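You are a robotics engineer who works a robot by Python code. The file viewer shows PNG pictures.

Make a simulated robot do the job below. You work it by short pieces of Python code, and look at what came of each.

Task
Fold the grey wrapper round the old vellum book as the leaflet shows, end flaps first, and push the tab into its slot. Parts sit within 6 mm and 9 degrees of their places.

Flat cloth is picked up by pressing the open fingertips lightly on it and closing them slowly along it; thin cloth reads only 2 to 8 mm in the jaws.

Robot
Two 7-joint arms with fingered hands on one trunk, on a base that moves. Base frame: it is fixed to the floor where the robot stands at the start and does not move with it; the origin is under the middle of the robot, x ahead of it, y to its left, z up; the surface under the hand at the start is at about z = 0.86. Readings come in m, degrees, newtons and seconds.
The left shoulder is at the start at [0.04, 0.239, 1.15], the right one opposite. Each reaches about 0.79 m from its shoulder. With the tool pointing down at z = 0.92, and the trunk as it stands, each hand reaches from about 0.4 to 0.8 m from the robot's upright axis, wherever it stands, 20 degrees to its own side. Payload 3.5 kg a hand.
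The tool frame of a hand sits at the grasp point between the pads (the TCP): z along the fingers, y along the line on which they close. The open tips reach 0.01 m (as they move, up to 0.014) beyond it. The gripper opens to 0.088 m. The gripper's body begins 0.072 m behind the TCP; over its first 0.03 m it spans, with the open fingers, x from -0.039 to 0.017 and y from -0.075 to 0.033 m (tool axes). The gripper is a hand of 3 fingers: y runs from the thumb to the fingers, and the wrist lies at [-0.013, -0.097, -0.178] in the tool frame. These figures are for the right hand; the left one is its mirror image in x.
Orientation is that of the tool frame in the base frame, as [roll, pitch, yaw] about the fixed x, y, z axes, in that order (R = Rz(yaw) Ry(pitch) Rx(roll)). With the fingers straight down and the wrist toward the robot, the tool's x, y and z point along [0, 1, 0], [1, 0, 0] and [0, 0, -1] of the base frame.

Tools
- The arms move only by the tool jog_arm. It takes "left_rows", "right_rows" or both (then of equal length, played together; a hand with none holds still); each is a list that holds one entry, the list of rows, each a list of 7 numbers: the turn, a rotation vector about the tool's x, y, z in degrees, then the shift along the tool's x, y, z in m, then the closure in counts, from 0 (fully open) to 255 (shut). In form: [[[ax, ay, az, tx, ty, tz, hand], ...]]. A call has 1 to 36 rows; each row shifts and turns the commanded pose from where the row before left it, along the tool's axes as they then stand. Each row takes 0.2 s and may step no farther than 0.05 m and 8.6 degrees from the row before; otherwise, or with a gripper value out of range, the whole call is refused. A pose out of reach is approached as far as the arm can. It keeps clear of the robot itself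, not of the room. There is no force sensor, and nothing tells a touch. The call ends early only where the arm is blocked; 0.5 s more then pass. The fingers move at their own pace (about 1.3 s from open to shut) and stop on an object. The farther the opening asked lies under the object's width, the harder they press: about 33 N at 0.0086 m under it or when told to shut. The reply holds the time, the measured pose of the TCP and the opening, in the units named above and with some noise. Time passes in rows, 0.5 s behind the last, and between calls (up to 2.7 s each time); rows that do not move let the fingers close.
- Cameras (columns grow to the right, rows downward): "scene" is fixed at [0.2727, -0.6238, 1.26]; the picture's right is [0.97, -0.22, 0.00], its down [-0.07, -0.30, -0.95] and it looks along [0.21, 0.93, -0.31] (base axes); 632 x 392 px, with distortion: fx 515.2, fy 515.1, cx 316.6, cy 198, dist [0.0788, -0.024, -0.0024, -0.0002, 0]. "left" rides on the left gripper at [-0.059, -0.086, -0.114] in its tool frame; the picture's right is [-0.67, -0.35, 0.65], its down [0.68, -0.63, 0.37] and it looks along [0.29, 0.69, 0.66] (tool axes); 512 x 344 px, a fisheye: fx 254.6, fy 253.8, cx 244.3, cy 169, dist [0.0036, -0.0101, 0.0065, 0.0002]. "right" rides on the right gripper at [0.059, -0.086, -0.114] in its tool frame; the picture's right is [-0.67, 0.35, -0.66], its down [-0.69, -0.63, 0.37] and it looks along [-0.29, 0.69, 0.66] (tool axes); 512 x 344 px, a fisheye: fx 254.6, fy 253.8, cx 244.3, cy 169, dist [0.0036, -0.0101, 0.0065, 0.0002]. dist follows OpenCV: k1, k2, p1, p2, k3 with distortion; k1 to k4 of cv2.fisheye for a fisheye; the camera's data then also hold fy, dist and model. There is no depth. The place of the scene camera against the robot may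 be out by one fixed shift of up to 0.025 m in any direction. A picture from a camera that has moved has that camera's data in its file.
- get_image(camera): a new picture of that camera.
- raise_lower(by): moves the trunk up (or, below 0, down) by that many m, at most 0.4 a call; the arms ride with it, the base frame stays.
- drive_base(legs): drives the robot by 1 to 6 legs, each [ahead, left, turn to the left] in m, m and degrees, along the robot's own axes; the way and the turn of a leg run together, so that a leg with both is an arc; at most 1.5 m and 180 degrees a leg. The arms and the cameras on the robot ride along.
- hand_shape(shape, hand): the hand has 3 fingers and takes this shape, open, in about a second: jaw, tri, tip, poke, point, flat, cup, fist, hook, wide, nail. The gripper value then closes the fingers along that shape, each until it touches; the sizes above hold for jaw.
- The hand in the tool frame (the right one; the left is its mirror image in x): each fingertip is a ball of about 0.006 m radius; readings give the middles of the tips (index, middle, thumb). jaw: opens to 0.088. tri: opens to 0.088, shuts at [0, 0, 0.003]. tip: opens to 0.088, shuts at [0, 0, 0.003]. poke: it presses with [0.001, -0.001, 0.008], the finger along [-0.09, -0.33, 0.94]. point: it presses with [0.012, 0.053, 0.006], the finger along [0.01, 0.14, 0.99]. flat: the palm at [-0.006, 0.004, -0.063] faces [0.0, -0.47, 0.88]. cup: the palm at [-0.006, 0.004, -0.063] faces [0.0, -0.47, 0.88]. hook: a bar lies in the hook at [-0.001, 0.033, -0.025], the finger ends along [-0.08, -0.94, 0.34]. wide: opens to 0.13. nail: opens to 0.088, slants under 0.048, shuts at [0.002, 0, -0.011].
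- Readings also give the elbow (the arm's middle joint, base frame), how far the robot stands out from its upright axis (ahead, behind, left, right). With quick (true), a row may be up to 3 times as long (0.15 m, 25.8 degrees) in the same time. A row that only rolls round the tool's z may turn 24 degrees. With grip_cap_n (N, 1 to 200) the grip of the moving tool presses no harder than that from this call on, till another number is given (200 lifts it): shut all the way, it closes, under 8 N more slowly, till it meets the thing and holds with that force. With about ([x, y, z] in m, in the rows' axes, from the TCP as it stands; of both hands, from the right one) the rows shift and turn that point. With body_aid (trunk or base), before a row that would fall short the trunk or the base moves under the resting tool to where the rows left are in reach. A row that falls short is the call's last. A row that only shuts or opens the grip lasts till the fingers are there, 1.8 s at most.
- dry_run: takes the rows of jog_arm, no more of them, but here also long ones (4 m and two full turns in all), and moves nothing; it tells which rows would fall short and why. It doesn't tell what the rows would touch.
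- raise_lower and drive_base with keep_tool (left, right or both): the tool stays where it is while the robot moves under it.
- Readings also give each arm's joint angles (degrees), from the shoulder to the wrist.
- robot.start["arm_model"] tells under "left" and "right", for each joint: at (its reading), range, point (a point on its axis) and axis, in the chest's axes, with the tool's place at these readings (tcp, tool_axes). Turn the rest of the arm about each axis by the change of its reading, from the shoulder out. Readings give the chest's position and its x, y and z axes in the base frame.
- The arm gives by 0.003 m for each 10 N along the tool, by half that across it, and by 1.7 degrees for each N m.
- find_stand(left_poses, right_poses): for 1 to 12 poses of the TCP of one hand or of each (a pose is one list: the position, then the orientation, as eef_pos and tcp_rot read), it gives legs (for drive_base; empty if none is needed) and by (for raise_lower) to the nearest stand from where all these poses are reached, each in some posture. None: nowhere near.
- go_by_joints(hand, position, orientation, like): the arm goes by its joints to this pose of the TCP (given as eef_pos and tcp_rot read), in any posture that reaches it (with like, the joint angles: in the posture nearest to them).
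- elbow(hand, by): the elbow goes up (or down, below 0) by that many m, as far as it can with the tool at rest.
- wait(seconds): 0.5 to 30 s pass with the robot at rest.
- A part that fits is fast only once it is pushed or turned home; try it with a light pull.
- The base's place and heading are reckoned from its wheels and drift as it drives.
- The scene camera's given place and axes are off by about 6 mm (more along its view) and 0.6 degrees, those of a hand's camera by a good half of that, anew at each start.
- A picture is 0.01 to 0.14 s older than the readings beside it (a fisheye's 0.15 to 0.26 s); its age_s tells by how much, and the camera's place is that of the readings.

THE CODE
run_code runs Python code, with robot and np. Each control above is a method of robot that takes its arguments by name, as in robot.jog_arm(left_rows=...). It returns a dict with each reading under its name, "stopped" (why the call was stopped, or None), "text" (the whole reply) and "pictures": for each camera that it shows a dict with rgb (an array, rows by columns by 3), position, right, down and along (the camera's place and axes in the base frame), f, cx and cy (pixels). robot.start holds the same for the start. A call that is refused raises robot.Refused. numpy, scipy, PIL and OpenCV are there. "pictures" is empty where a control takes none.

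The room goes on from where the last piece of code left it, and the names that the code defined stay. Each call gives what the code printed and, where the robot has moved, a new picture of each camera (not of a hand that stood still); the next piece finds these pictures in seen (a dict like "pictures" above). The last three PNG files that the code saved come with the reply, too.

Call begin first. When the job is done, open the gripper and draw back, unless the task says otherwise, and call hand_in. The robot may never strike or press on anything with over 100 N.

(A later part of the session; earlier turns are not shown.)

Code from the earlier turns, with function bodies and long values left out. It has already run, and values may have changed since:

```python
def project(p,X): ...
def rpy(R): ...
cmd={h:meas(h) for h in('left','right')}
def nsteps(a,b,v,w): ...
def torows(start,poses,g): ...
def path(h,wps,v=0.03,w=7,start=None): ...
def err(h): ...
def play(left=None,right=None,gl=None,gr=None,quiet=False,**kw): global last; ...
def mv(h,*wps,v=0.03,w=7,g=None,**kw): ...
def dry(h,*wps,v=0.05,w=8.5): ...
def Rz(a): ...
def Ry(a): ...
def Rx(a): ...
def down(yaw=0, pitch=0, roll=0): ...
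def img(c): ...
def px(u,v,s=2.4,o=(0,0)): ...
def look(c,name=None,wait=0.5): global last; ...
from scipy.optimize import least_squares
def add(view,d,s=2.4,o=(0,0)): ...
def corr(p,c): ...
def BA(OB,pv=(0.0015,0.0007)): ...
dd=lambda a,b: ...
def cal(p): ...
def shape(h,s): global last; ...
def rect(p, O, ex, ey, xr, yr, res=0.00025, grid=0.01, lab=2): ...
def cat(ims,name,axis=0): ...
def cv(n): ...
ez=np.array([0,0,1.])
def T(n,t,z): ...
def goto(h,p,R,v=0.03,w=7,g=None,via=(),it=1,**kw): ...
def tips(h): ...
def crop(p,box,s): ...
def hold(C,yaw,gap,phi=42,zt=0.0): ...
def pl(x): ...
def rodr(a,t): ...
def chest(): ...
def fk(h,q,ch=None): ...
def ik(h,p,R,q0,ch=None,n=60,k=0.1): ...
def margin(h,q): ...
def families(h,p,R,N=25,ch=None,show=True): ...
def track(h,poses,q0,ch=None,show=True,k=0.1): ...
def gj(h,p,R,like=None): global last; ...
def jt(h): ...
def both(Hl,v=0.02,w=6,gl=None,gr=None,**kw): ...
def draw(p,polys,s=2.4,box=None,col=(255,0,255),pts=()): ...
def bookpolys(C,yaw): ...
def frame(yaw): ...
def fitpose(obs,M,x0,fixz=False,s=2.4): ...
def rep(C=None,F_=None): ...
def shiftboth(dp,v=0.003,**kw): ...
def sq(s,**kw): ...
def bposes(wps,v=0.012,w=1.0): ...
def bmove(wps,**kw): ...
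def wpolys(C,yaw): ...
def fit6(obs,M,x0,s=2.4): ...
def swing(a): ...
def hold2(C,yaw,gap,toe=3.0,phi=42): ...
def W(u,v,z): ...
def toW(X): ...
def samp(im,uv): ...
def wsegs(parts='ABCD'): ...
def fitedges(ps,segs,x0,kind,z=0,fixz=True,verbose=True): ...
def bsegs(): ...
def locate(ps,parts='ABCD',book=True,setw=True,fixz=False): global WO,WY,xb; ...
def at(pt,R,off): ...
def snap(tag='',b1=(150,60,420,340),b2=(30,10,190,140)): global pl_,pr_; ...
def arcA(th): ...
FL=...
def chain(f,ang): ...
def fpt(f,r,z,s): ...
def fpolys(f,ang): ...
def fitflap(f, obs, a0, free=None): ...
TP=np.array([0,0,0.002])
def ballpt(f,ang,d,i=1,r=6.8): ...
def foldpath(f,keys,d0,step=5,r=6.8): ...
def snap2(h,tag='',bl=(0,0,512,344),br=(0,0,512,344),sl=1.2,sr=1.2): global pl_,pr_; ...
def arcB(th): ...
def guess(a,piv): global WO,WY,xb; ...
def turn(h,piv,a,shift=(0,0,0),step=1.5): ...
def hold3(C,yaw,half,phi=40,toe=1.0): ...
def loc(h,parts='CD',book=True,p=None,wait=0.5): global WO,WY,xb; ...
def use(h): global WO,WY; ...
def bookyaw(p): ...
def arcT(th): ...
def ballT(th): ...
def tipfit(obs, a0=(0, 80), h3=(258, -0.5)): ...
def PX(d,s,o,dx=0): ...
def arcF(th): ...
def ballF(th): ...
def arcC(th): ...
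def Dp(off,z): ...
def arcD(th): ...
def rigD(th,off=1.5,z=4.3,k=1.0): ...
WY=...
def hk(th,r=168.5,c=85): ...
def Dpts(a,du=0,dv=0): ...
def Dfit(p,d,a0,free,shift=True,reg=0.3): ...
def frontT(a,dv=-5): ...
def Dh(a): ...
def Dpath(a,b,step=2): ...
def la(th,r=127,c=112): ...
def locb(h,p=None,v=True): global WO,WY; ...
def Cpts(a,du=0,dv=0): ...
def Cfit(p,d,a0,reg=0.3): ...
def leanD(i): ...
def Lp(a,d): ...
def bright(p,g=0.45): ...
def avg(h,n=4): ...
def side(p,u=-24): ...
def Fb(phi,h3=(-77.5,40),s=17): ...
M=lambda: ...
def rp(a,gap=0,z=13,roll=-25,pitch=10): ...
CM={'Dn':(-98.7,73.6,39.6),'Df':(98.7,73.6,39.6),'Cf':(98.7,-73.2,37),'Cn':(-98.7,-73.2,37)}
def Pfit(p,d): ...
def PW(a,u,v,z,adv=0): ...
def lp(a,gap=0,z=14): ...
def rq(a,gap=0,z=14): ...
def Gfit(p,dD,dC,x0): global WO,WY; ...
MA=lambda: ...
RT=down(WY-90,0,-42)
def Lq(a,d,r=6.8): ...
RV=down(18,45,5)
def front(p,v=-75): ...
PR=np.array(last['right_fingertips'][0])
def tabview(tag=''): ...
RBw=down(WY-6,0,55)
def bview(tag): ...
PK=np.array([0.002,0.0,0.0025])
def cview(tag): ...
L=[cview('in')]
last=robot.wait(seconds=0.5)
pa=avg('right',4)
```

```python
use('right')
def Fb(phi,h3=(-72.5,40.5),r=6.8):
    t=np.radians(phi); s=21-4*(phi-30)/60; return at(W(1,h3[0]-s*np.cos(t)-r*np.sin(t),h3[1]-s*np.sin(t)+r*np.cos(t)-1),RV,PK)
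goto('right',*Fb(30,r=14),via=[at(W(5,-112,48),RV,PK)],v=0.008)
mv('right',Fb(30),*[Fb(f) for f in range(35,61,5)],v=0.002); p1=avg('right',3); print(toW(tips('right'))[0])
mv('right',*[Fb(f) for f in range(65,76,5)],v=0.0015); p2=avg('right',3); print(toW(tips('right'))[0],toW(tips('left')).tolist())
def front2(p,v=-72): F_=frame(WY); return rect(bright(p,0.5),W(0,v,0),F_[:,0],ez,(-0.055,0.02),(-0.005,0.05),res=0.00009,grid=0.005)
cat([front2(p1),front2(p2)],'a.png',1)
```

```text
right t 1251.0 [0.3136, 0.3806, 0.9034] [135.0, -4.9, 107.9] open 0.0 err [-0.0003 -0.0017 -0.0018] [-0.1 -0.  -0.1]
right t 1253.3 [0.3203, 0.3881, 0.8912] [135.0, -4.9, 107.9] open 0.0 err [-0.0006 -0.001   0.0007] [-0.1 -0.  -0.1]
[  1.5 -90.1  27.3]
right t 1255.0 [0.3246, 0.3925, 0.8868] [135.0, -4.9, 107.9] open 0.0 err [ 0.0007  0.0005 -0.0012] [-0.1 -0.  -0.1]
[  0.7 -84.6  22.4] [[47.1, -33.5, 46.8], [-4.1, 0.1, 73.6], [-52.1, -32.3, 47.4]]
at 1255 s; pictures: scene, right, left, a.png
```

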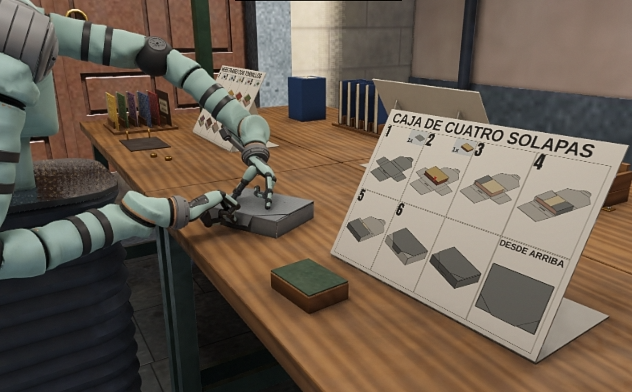

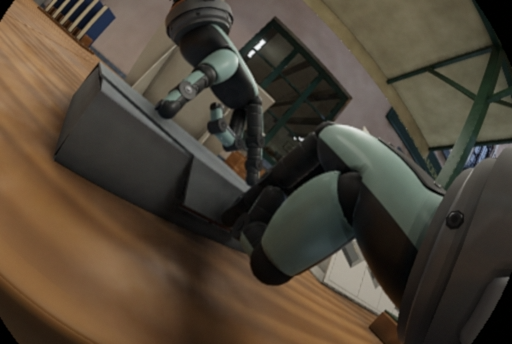

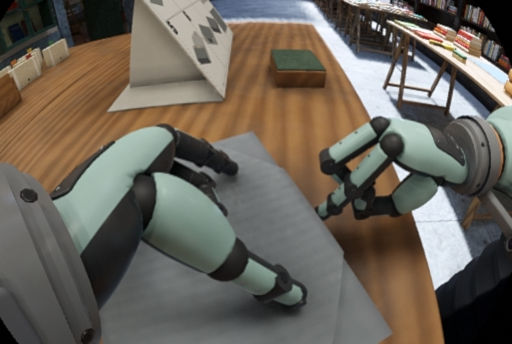

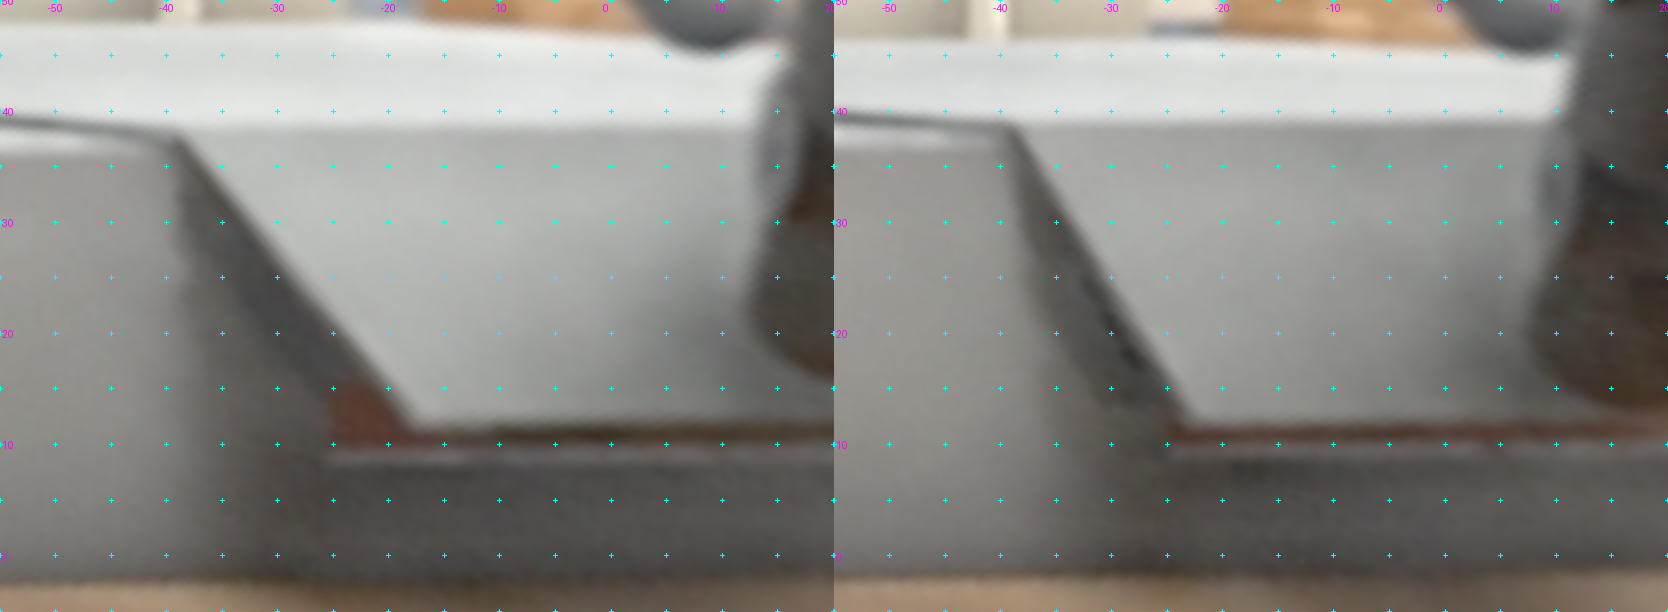

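```python
mv('right',Fb(80),v=0.0015)
print(err('right'),err('left'))
p=avg('right',3)
front2(p).save('a.png')
s=avg('scene',3)
uv=project(s,W(0,0,20))[0]; print(uv)
crop(s,(int(uv[0]-70),int(uv[1]-50),int(uv[0]+70),int(uv[1]+40)),7).save('b.png')
```

```text
right t 1258.0 [0.325, 0.3908, 0.8859] [135.0, -4.9, 107.9] open 0.0 err [ 0.     -0.0022 -0.0015] [-0.1 -0.  -0.1]
(array([ 0.    , -0.0022, -0.0015]), array([-0.1, -0. , -0.1])) (array([ 0.0018,  0.0013, -0.001 ]), array([ 0.2, -0.1, -0.2]))
[261.03002246 213.18677733]
at 1259 s; pictures: scene, a.png, b.png
```

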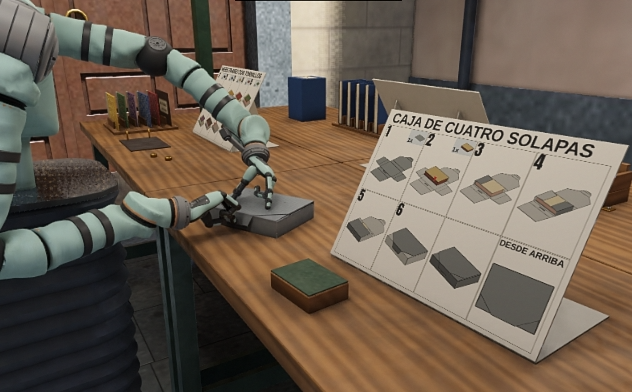

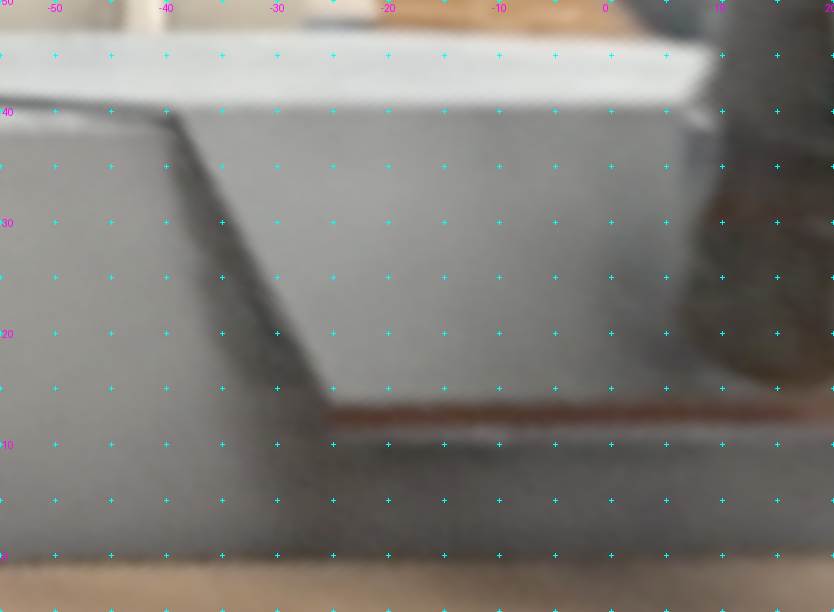

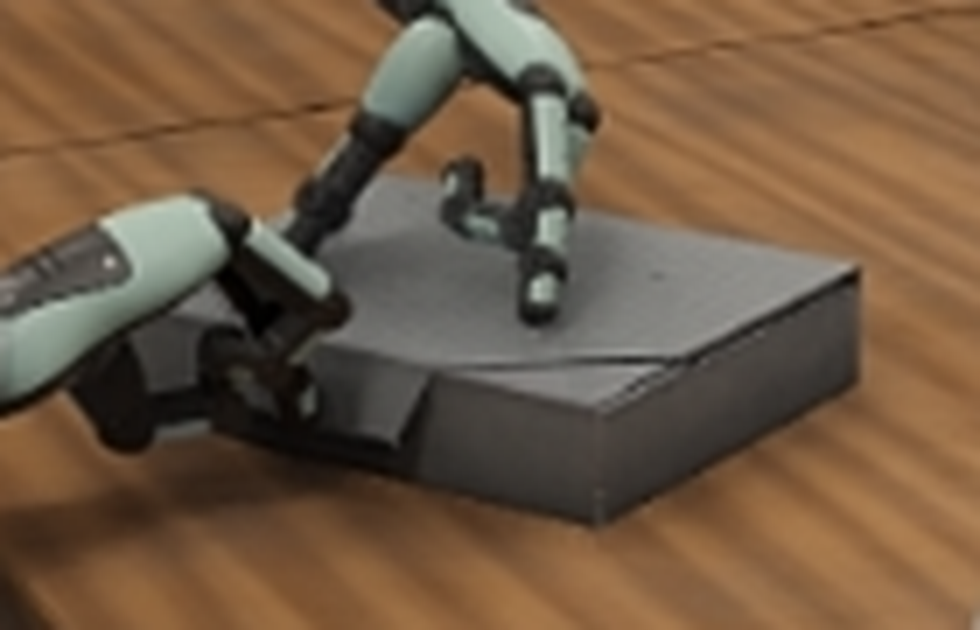

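```python
def sc(n=3,c=(0,0,20),s=7):
    q=avg('scene',n); uv=project(q,W(*c))[0]
    return crop(q,(int(uv[0]-70),int(uv[1]-50),int(uv[0]+70),int(uv[1]+40)),s)
mv('right',Fb(85),v=0.0015)
print(err('right'),err('left'), toW(tips('right')[0]))
front2(avg('right',3)).save('a.png')
mv('right',Fb(90),v=0.0015)
print(err('right'),err('left'), toW(tips('right')[0]), toW(tips('left')))
front2(avg('right',3)).save('b.png')
sc().save('c.png')
```

```text
right t 1261.7 [0.3225, 0.3923, 0.886] [135.0, -4.9, 107.9] open 0.0 err [-0.0035 -0.0017 -0.0009] [-0.1 -0.  -0.1]
(array([-0.0035, -0.0017, -0.0009]), array([-0.1, -0. , -0.1])) (array([ 0.0018,  0.0013, -0.0009]), array([ 0.2, -0. , -0.1])) [ -5.  -88.7  20.1]
right t 1263.2 [0.3255, 0.394, 0.8851] [135.0, -4.9, 107.9] open 0.0 err [-0.0016 -0.0011 -0.0015] [-0.1 -0.  -0.1]
(array([-0.0016, -0.0011, -0.0015]), array([-0.1, -0. , -0.1])) (array([ 0.0018,  0.0012, -0.0008]), array([ 0.2, -0. , -0.1])) [ -4.1 -85.4  19.2] [[ 47.3 -33.5  46.9]
 [ -3.9  -0.   73.8]
 [-51.9 -32.4  47.6]]
at 1264 s; pictures: scene, left, a.png, b.png, c.png
```

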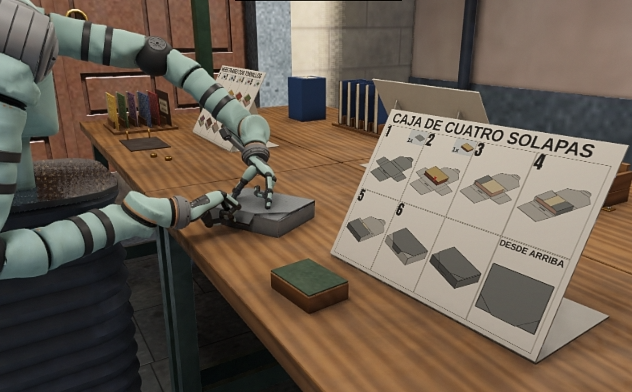

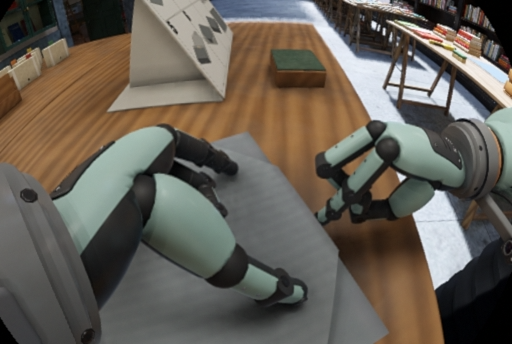

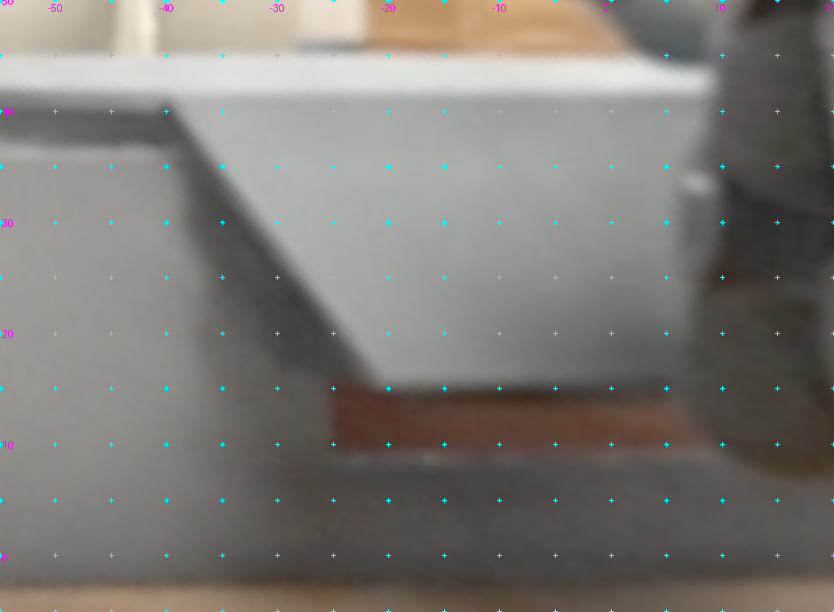

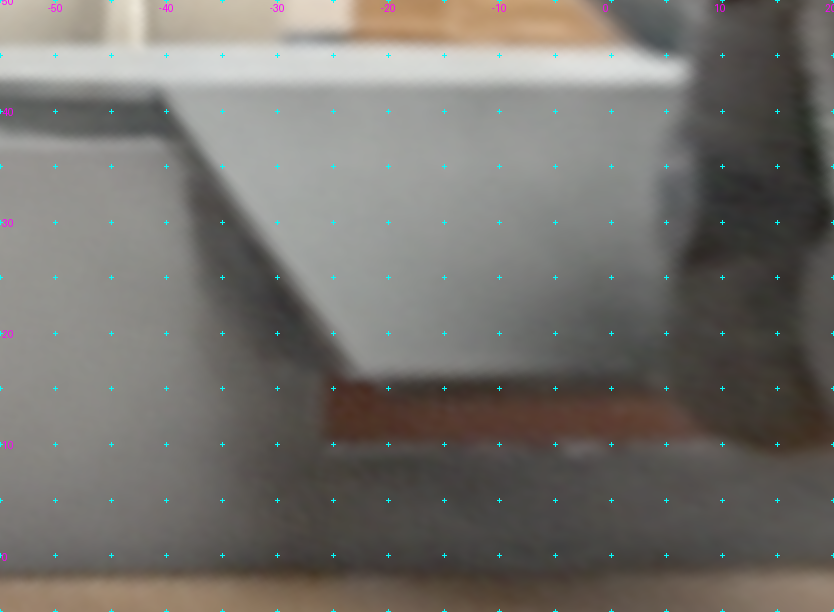

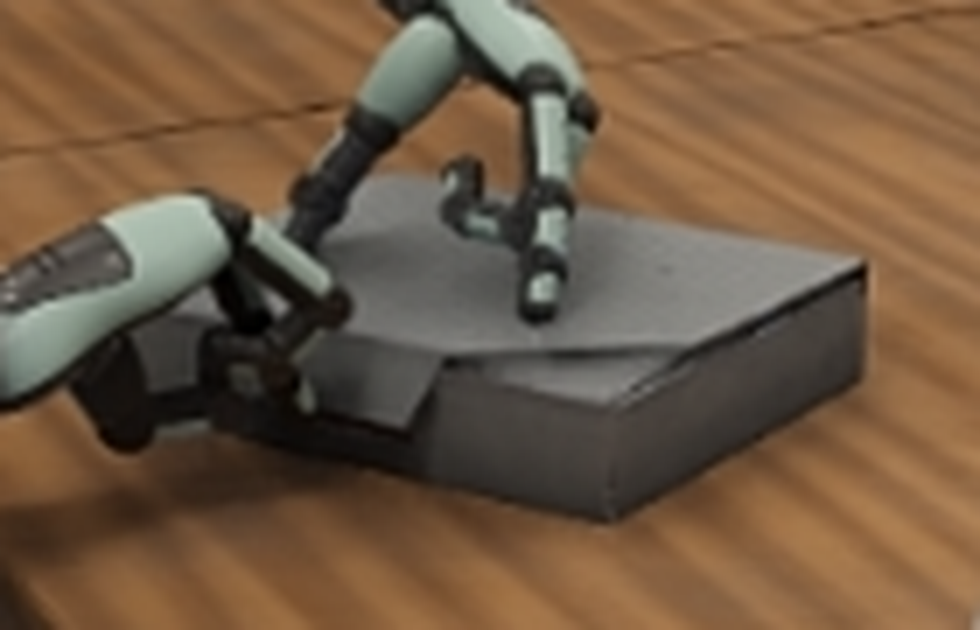

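```python
print(last['right_fingertips'], toW(tips('right')), toW(cmd['right'][0]+cmd['right'][1]@PK))
p=avg('right',4); l=avg('left',4)
crop(bright(p,0.6),(0,0,512,344),2).save('a.png')
crop(bright(l,0.7),(240,110,440,344),4).save('b.png')
```

```text
[[0.0043, -0.0056, -0.0002], [-0.0077, -0.0024, -0.0388], [0.0053, -0.0026, -0.0336]] [[  -4.1  -85.4   19.2]
 [  -2.2 -114.2   47.6]
 [ -12.6 -105.2   44.9]] [  1.  -79.3  22.5]
at 1266 s; pictures: a.png, b.png
```

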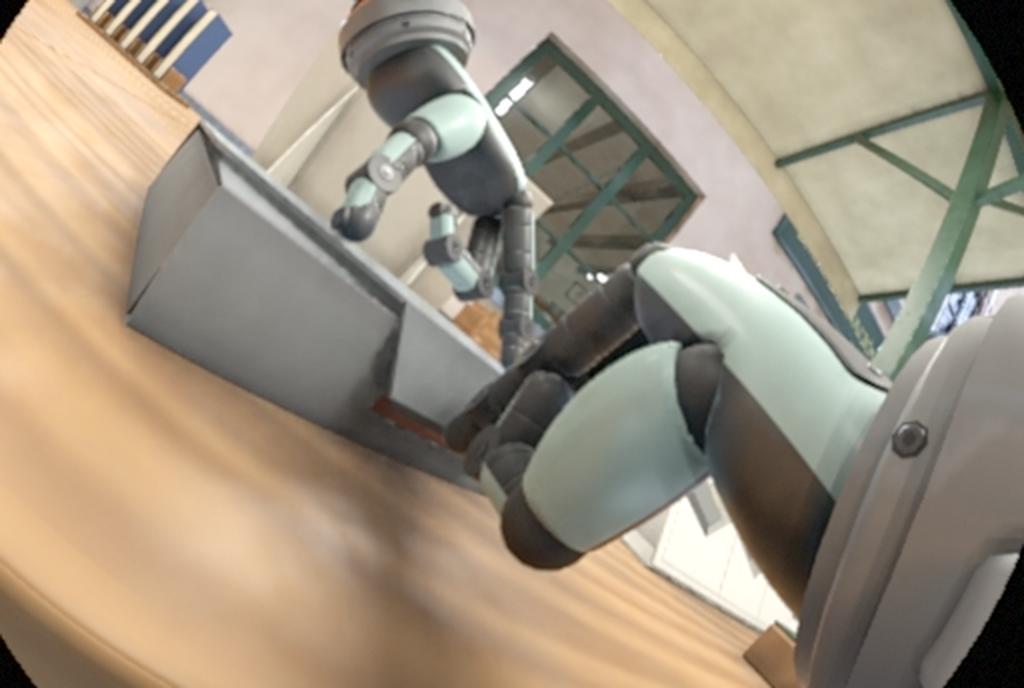

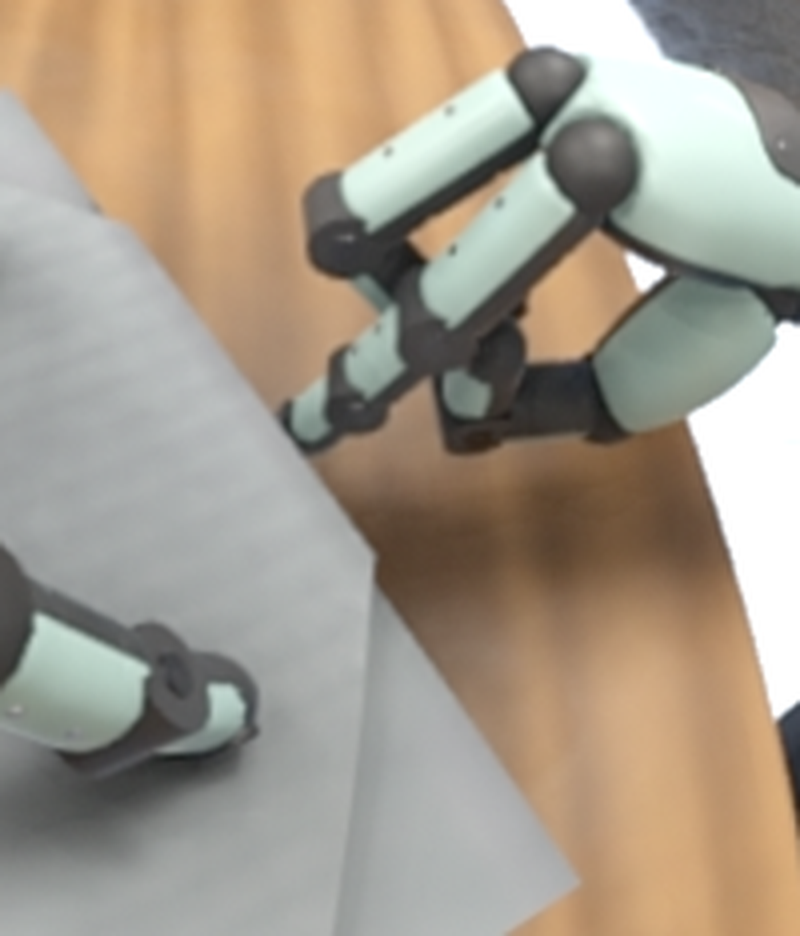

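```python
print(FL)
print(CM)
print(toW(p['position']), toW(l['position']))
draw(bright(p,0.6),M(),s=6,box=(130,120,270,260)).save('a.png')
crop(bright(p,0.6),(160,140,250,240),10).save('b.png')
s=avg('scene',4)
draw(s,M(),s=7,box=(191,163,331,253)).save('c.png')
```

```text
{'A': (array([-1,  0]), 98, [35.5, 61.5], [70.3, 70.3, 57.7]), 'B': (array([1, 0]), 98, [35.5, 61.5], [70.3, 70.3, 57.7]), 'C': (array([ 0, -1]), 72.5, [37.5, 115.2], [98.7, 98.7, 91.6]), 'D': (array([0, 1]), 73, [40, 147.5, 25.3, 13], [98.7, 98.7, 40, 30.5, 17])}
{'Dn': (-98.7, 73.6, 39.6), 'Df': (98.7, 73.6, 39.6), 'Cf': (98.7, -73.2, 37), 'Cn': (-98.7, -73.2, 37)}
[-113.8 -184.5   49.6] [-81.3   3.7 174.3]
at 1269 s; pictures: a.png, b.png, c.png
```

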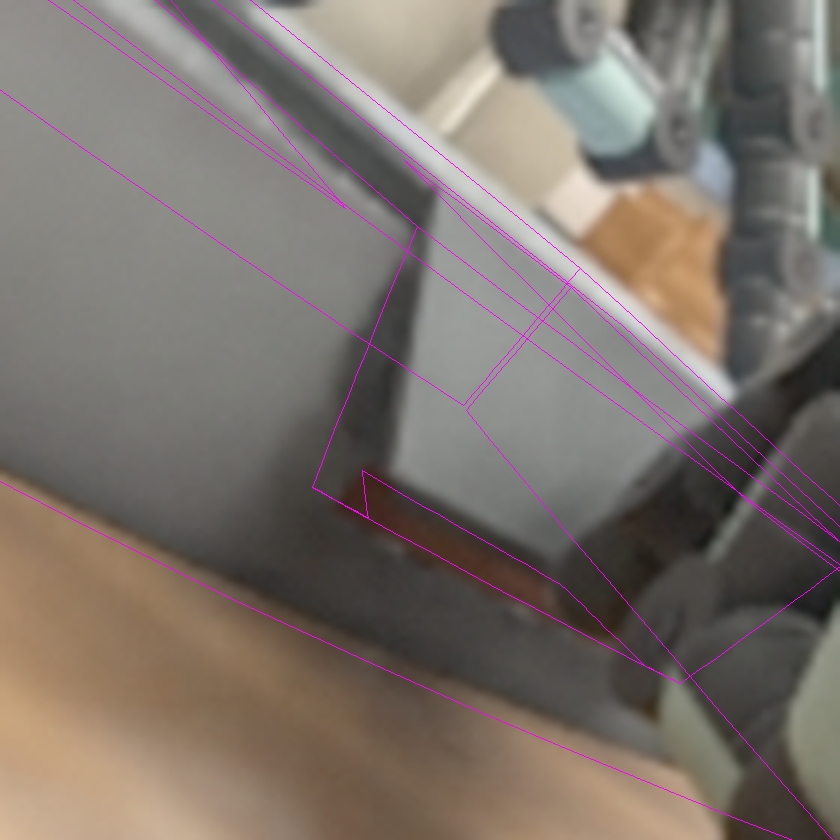

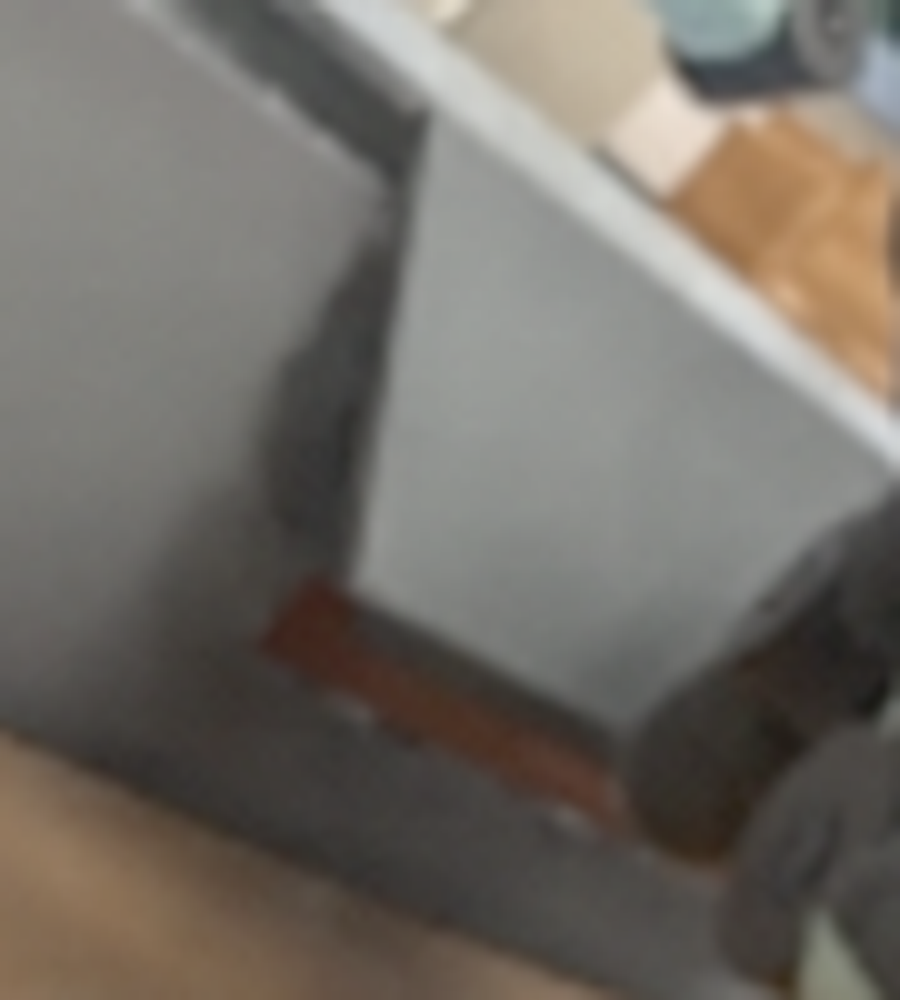

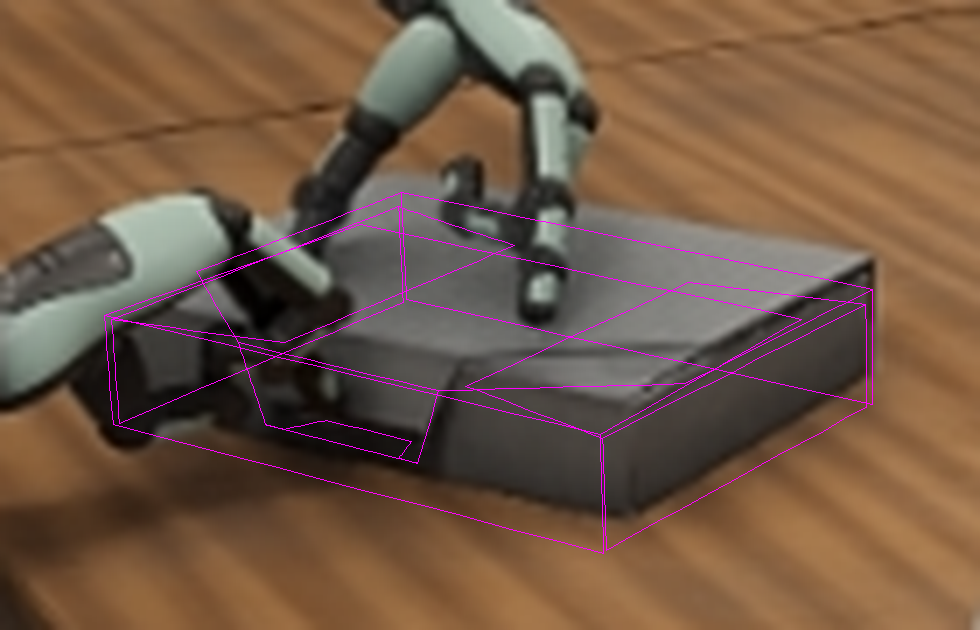

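```python
def onu(p,px,u):
    r=least_squares(lambda x: project(p,W(u,x[0],x[1]))[0]-np.array(px),[-72,20]); return r.x.round(1)
def onz(p,px,z):
    r=least_squares(lambda x: project(p,W(x[0],x[1],z))[0]-np.array(px),[0,0]); return r.x.round(1)
for nm,px,u in [('h3',(202.4,150.4),-40),('h4',(194.6,198.3),-30.5),('tabtip',(195.2,201.8),-17),('slotUL',(190.5,197.3),-24.5),('slotLL',(185.5,203.5),-24.5),('Cn top',(110,93),-98.7),('Cn bot',(63.5,161),-98.7)]:
    print(nm,onu(p,px,u))
l=avg('left',3)
draw(bright(l,0.7),M(),s=3,box=(170,110,440,344)).save('a.png')
print(tips('right')[0], toW(tips('right')[0]))
```

```text
h3 [-72.6  42.7]
h4 [-81.8  20.8]
tabtip [-67.8  15.2]
slotUL [-71.  17.]
slotLL [-71.1  12.3]
Cn top [-89.9  39.1]
Cn bot [-91.1   8. ]
[0.32018025 0.39712673 0.88166287] [ -4.1 -85.4  19.2]
at 1271 s; pictures: a.png
```

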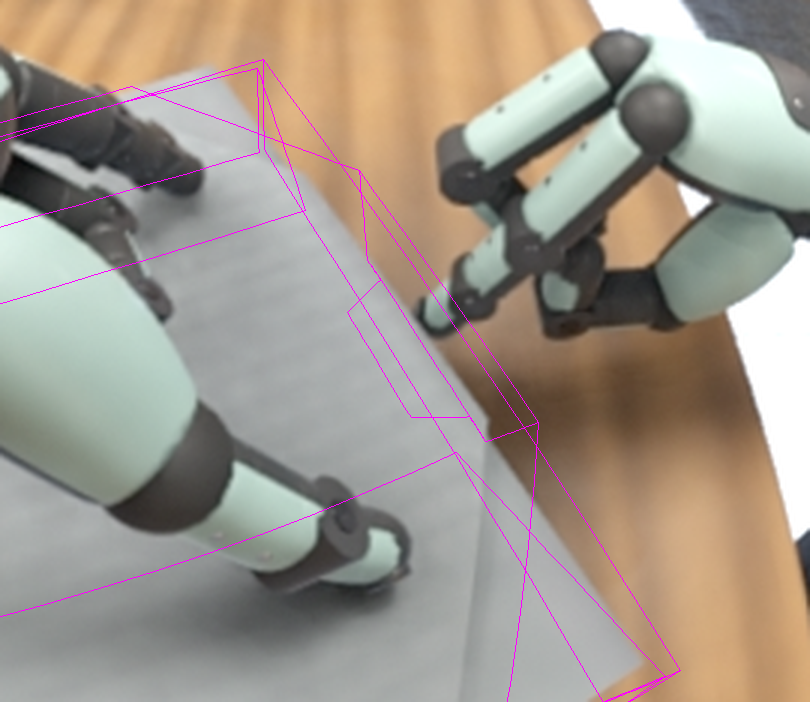

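```python
r=robot.wait(seconds=0.5); last.update({k:v for k,v in r.items() if k!='pictures'})
print(last['right_fingertips'], toW(tips('right')), err('right'), toW(tips('left')))
p=avg('right',3); l=avg('left',3)
crop(bright(p,0.6),(40,40,270,260),4).save('a.png')
crop(bright(l,0.7),(170,110,440,344),3.5).save('b.png')
sc().save('c.png')
```

```text
[[0.0028, 0.0005, 0.0031], [-0.0077, -0.0024, -0.0388], [0.0053, -0.0026, -0.0336]] [[   0.2  -80.8   21.7]
 [  -2.3 -114.9   48.3]
 [ -12.6 -105.8   45.6]] (array([-0.0021, -0.0015, -0.0008]), array([-0.1, -0. , -0.1])) [[ 47.2 -33.5  46.8]
 [ -4.    0.1  73.6]
 [-52.  -32.3  47.4]]
at 1275 s; pictures: scene, a.png, b.png, c.png
```

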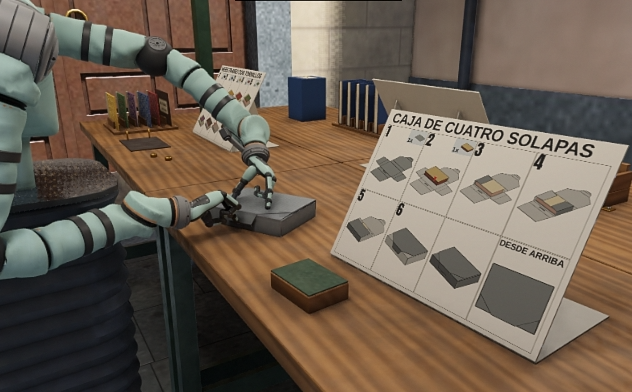

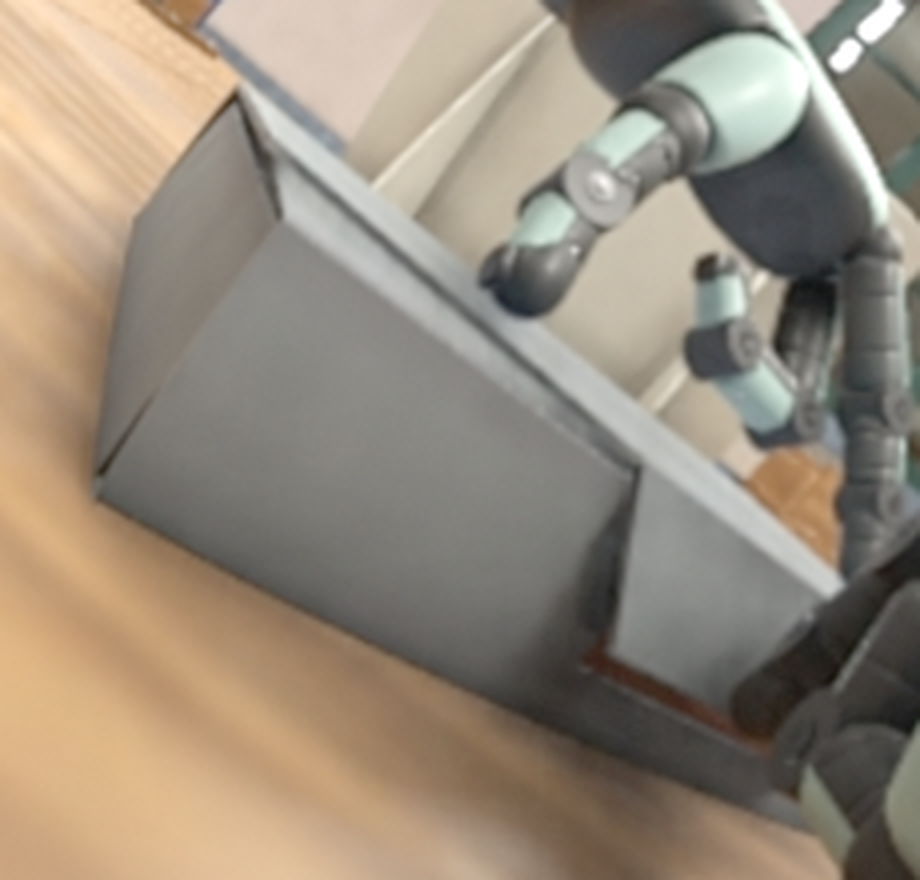

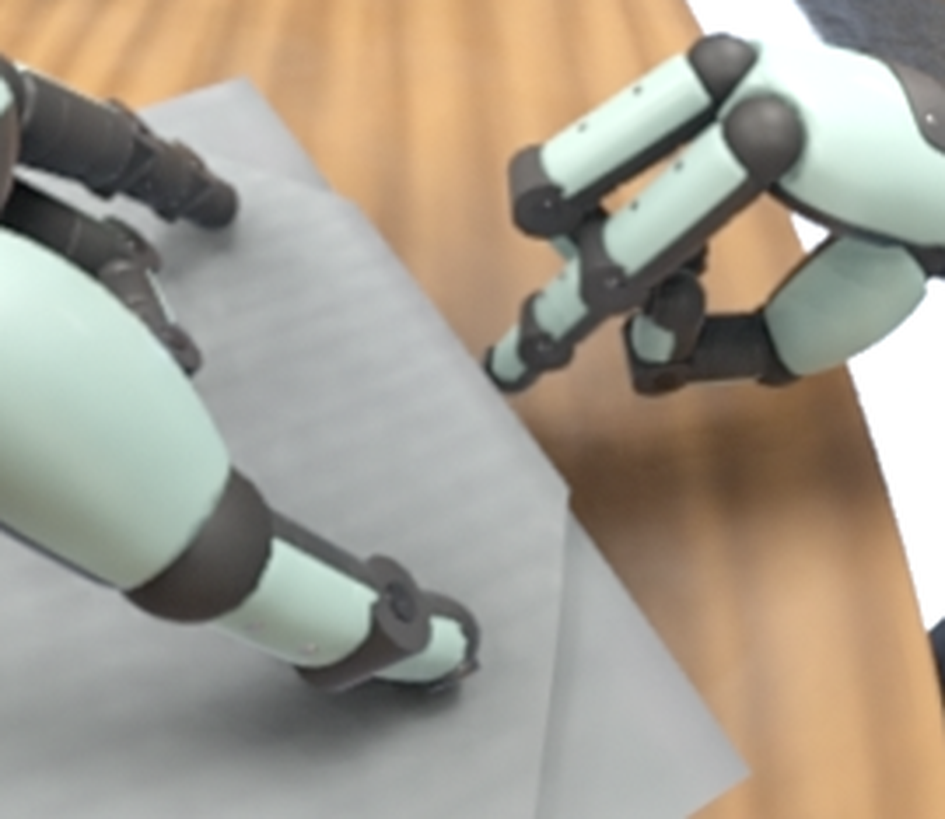

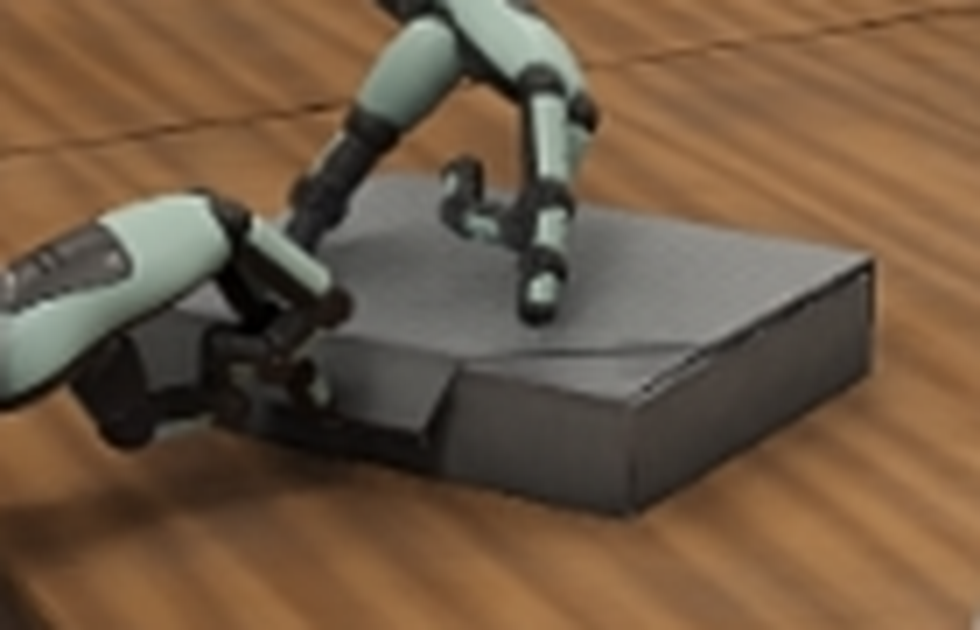

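```python
def fitall(obs,x0):
    # x: du,dv,dyaw, h3v,h3z, phi, Cv(top), camera shift right (3)
    def pts(x):
        c,s=np.cos(np.radians(x[2])),np.sin(np.radians(x[2]))
        f=lambda u,v,z: W(x[0]+c*u-s*v,x[1]+s*u+c*v,z)
        t=np.radians(x[5]); h4=(x[3]-25.3*np.cos(t),x[4]-25.3*np.sin(t))
        return dict(Cn=f(-98.7,x[6],37.5),Cf=f(98.7,x[6],37.5),Cb=f(-98.7,-73,0),Dn=f(-98.7,x[3]+147.5,40),Db=f(-98.7,73.5,0),h3n=f(-40,x[3],x[4]),h3f=f(40,x[3],x[4]),h4n=f(-30.5,*h4),sll=f(-25,(x[6]+73)*0.25-73,9.5))
    def g(x):
        o=pts(x); out=[]
        for q,d,sh in obs:
            for k in d: out+=list(project(q,o[k]+sh*x[7:10]/1000)[0]-np.array(d[k]))
        return np.r_[out,x[7:10]*0.3]
    r=least_squares(g,x0); print(r.x.round(1),'rms',np.sqrt(np.mean(r.fun[:-3]**2)).round(2)); print(r.fun.round(1)); return r.x
dl=dict(Cf=(239.1,131.9),Cn=(384,330.2),h3n=(332.5,250.2),h3f=(271,167.6))
dr=dict(Cn=(110.4,93.9),Cb=(63.9,163.4),Dn=(99.1,61.6),Db=(72.9,94.1),h3n=(199.6,156.6),h4n=(192.1,202.1),sll=(184.6,205.9))
x=fitall([(l,dl,0),(p,dr,1)],[0,8,0,-73,40,70,-73,0,0,0])
crop(bright(p,0.55),(170,180,230,230),16).save('a.png')
```

```text
[  1.1   8.1   3.1 -71.   40.   65.4 -69.4  -1.9  -0.4  -0.1] rms 0.92
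[-0.3 -1.6  0.9  1.6  0.1 -0.6 -0.5 -1.   0.4  0.2  1.  -0.2  0.2 -1.7
  0.8 -0.5 -0.6 -1.2 -0.5  1.4 -0.9  1.1 -0.6 -0.1 -0. ]
at 1275 s; pictures: a.png
```

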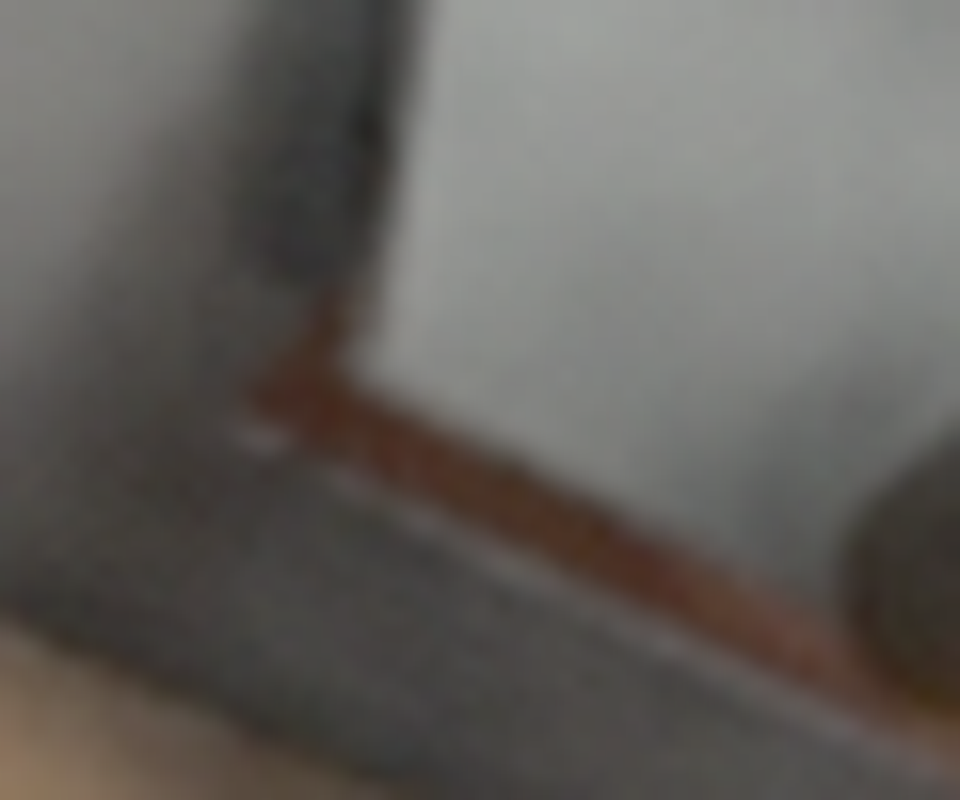

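```python
WO=W(1.1,8.1,0); WY=WY+3.1; print(WO,WY)
pL,RL=cmd['left']
mv('left',(pL+np.array([0,0,-0.0035])-frame(WY)[:,1]*0.001,RL),v=0.001)
print(last['left_fingertips'],toW(tips('left')),toW(tips('right')[0]), toW(cmd['right'][0]+cmd['right'][1]@PK))
front2(avg('right',3)).save('a.png')
mv('right',at(W(1,-84,21),RV,PK),v=0.001)
print(last['right_fingertips'][0],toW(tips('left')),toW(tips('right')[0]))
front2(avg('right',3)).save('b.png')
sc().save('c.png')
```

```text
[0.39084282 0.45852258 0.8625    ] 47.29224875860172
left t 1278.0 [0.3592, 0.4333, 0.908] [-179.8, 41.8, 44.2] open 0.0752 err [0.0009 0.0026 0.    ] [ 0.2 -0.  -0.1]
[[-0.0002, 0.0493, 0.0009], [0.0065, -0.0027, -0.0401], [-0.0011, -0.05, 0.0007]] [[ 43.  -43.5  44.8]
 [ -7.   -8.3  71.1]
 [-56.1 -38.5  45.8]] [ -5.6 -88.8  21.6] [ -4.8 -87.3  22.5]
right t 1280.5 [0.3328, 0.3931, 0.8854] [135.0, -4.9, 107.9] open 0.0 err [-0.0008 -0.0004  0.0003] [-0.1 -0.  -0.1]
[0.0023, -0.0014, 0.0022] [[ 36.8 -45.9  45.3]
 [ -4.   -8.9  72.1]
 [-49.4 -39.1  46.1]] [ -0.2 -85.7  20.6]
at 1281 s; pictures: scene, right, a.png, b.png, c.png
```

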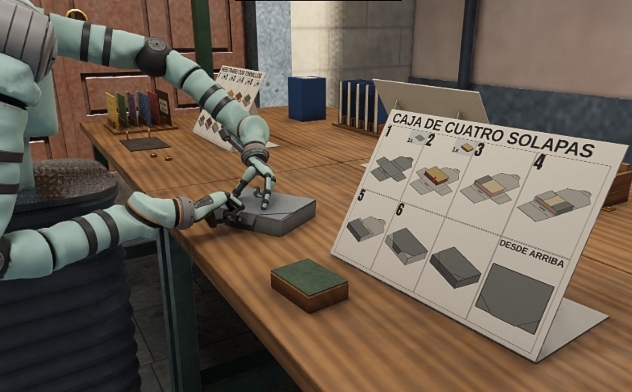

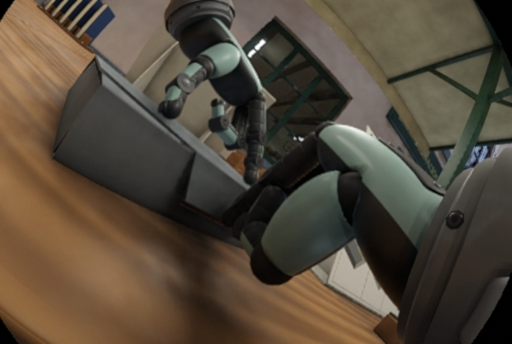

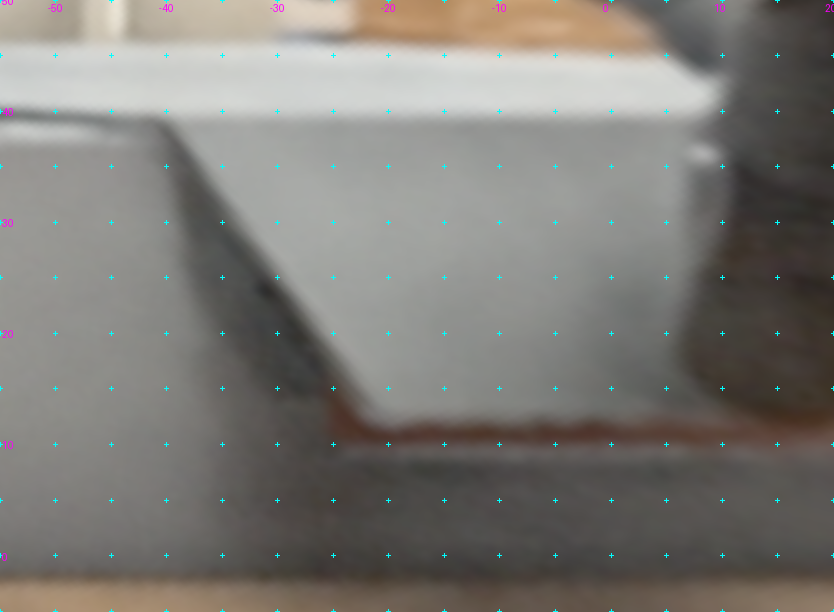

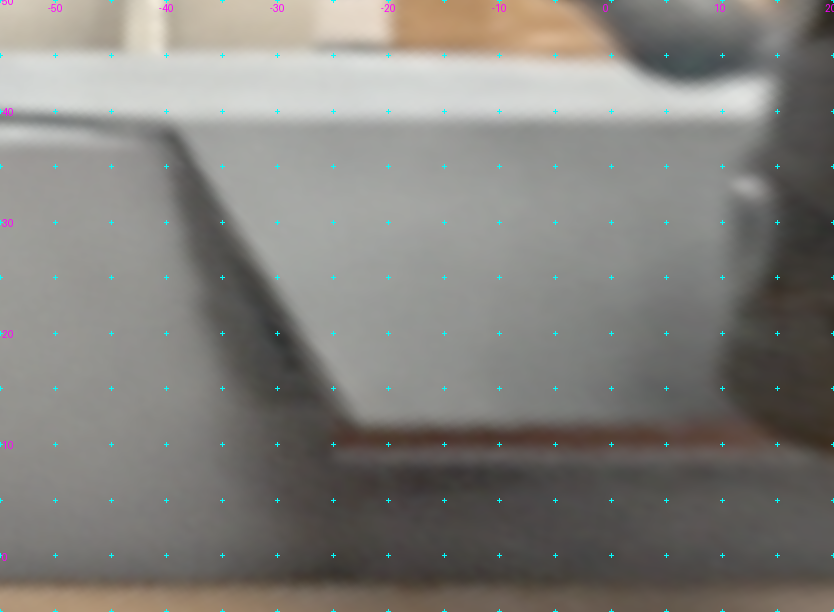

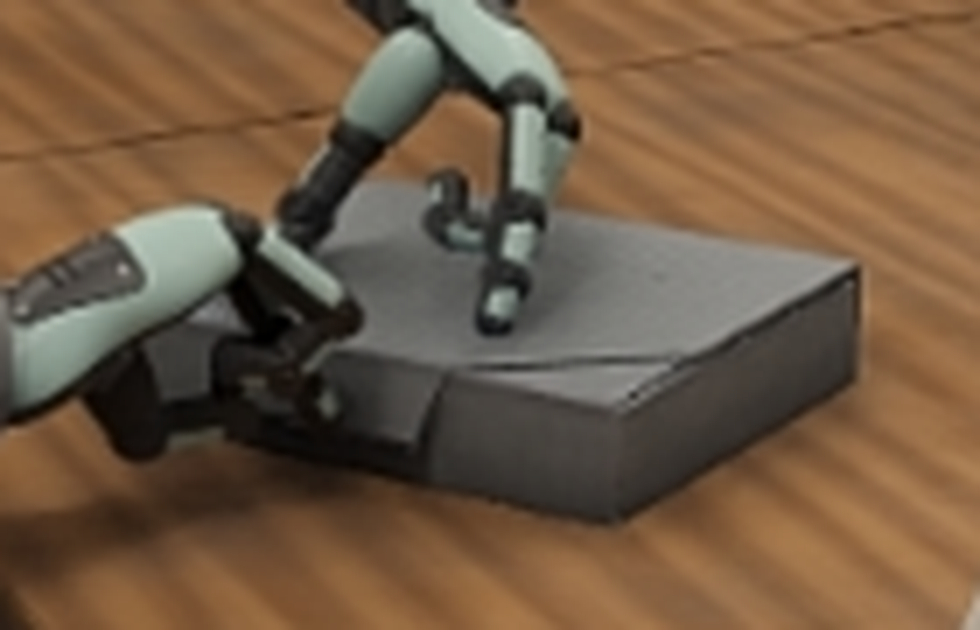

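```python
ims=[]
for v_,z_ in [(-81.5,20.5),(-79,20),(-77,19.5)]:
    mv('right',at(W(1,v_,z_),RV,PK),v=0.0012)
    print(last['right_fingertips'][0],toW(tips('left'))[[0,2]].tolist(),toW(tips('right')[0]))
    ims.append(front2(avg('right',2)))
ims[0].save('a.png'); ims[2].save('b.png')
sc().save('c.png')
```

```text
right t 1284.4 [0.3343, 0.3942, 0.8849] [135.0, -4.9, 107.8] open 0.0 err [-0.001  -0.0012  0.0003] [-0.1 -0.  -0.2]
[0.002, 0.001, 0.0035] [[37.8, -45.9, 44.7], [-53.3, -38.2, 44.8]] [  1.8 -81.8  20.8]
right t 1286.3 [0.3349, 0.3951, 0.8836] [134.9, -4.8, 107.9] open 0.0 err [-0.0021 -0.0021 -0.0005] [-0.2 -0.2 -0.1]
[0.0017, -0.0003, 0.0035] [[37.5, -46.1, 44.1], [-53.6, -38.4, 45.5]] [  1.4 -81.6  18.6]
right t 1287.5 [0.335, 0.3976, 0.8842] [134.9, -4.8, 107.9] open 0.0 err [-0.0033 -0.0011  0.0006] [-0.2 -0.2 -0.1]
[0.002, 0.0008, 0.0027] [[36.6, -44.6, 46.0], [-53.9, -37.2, 46.2]] [ -0.3 -79.5  20.5]
at 1288 s; pictures: scene, right, left, a.png, b.png, c.png
```

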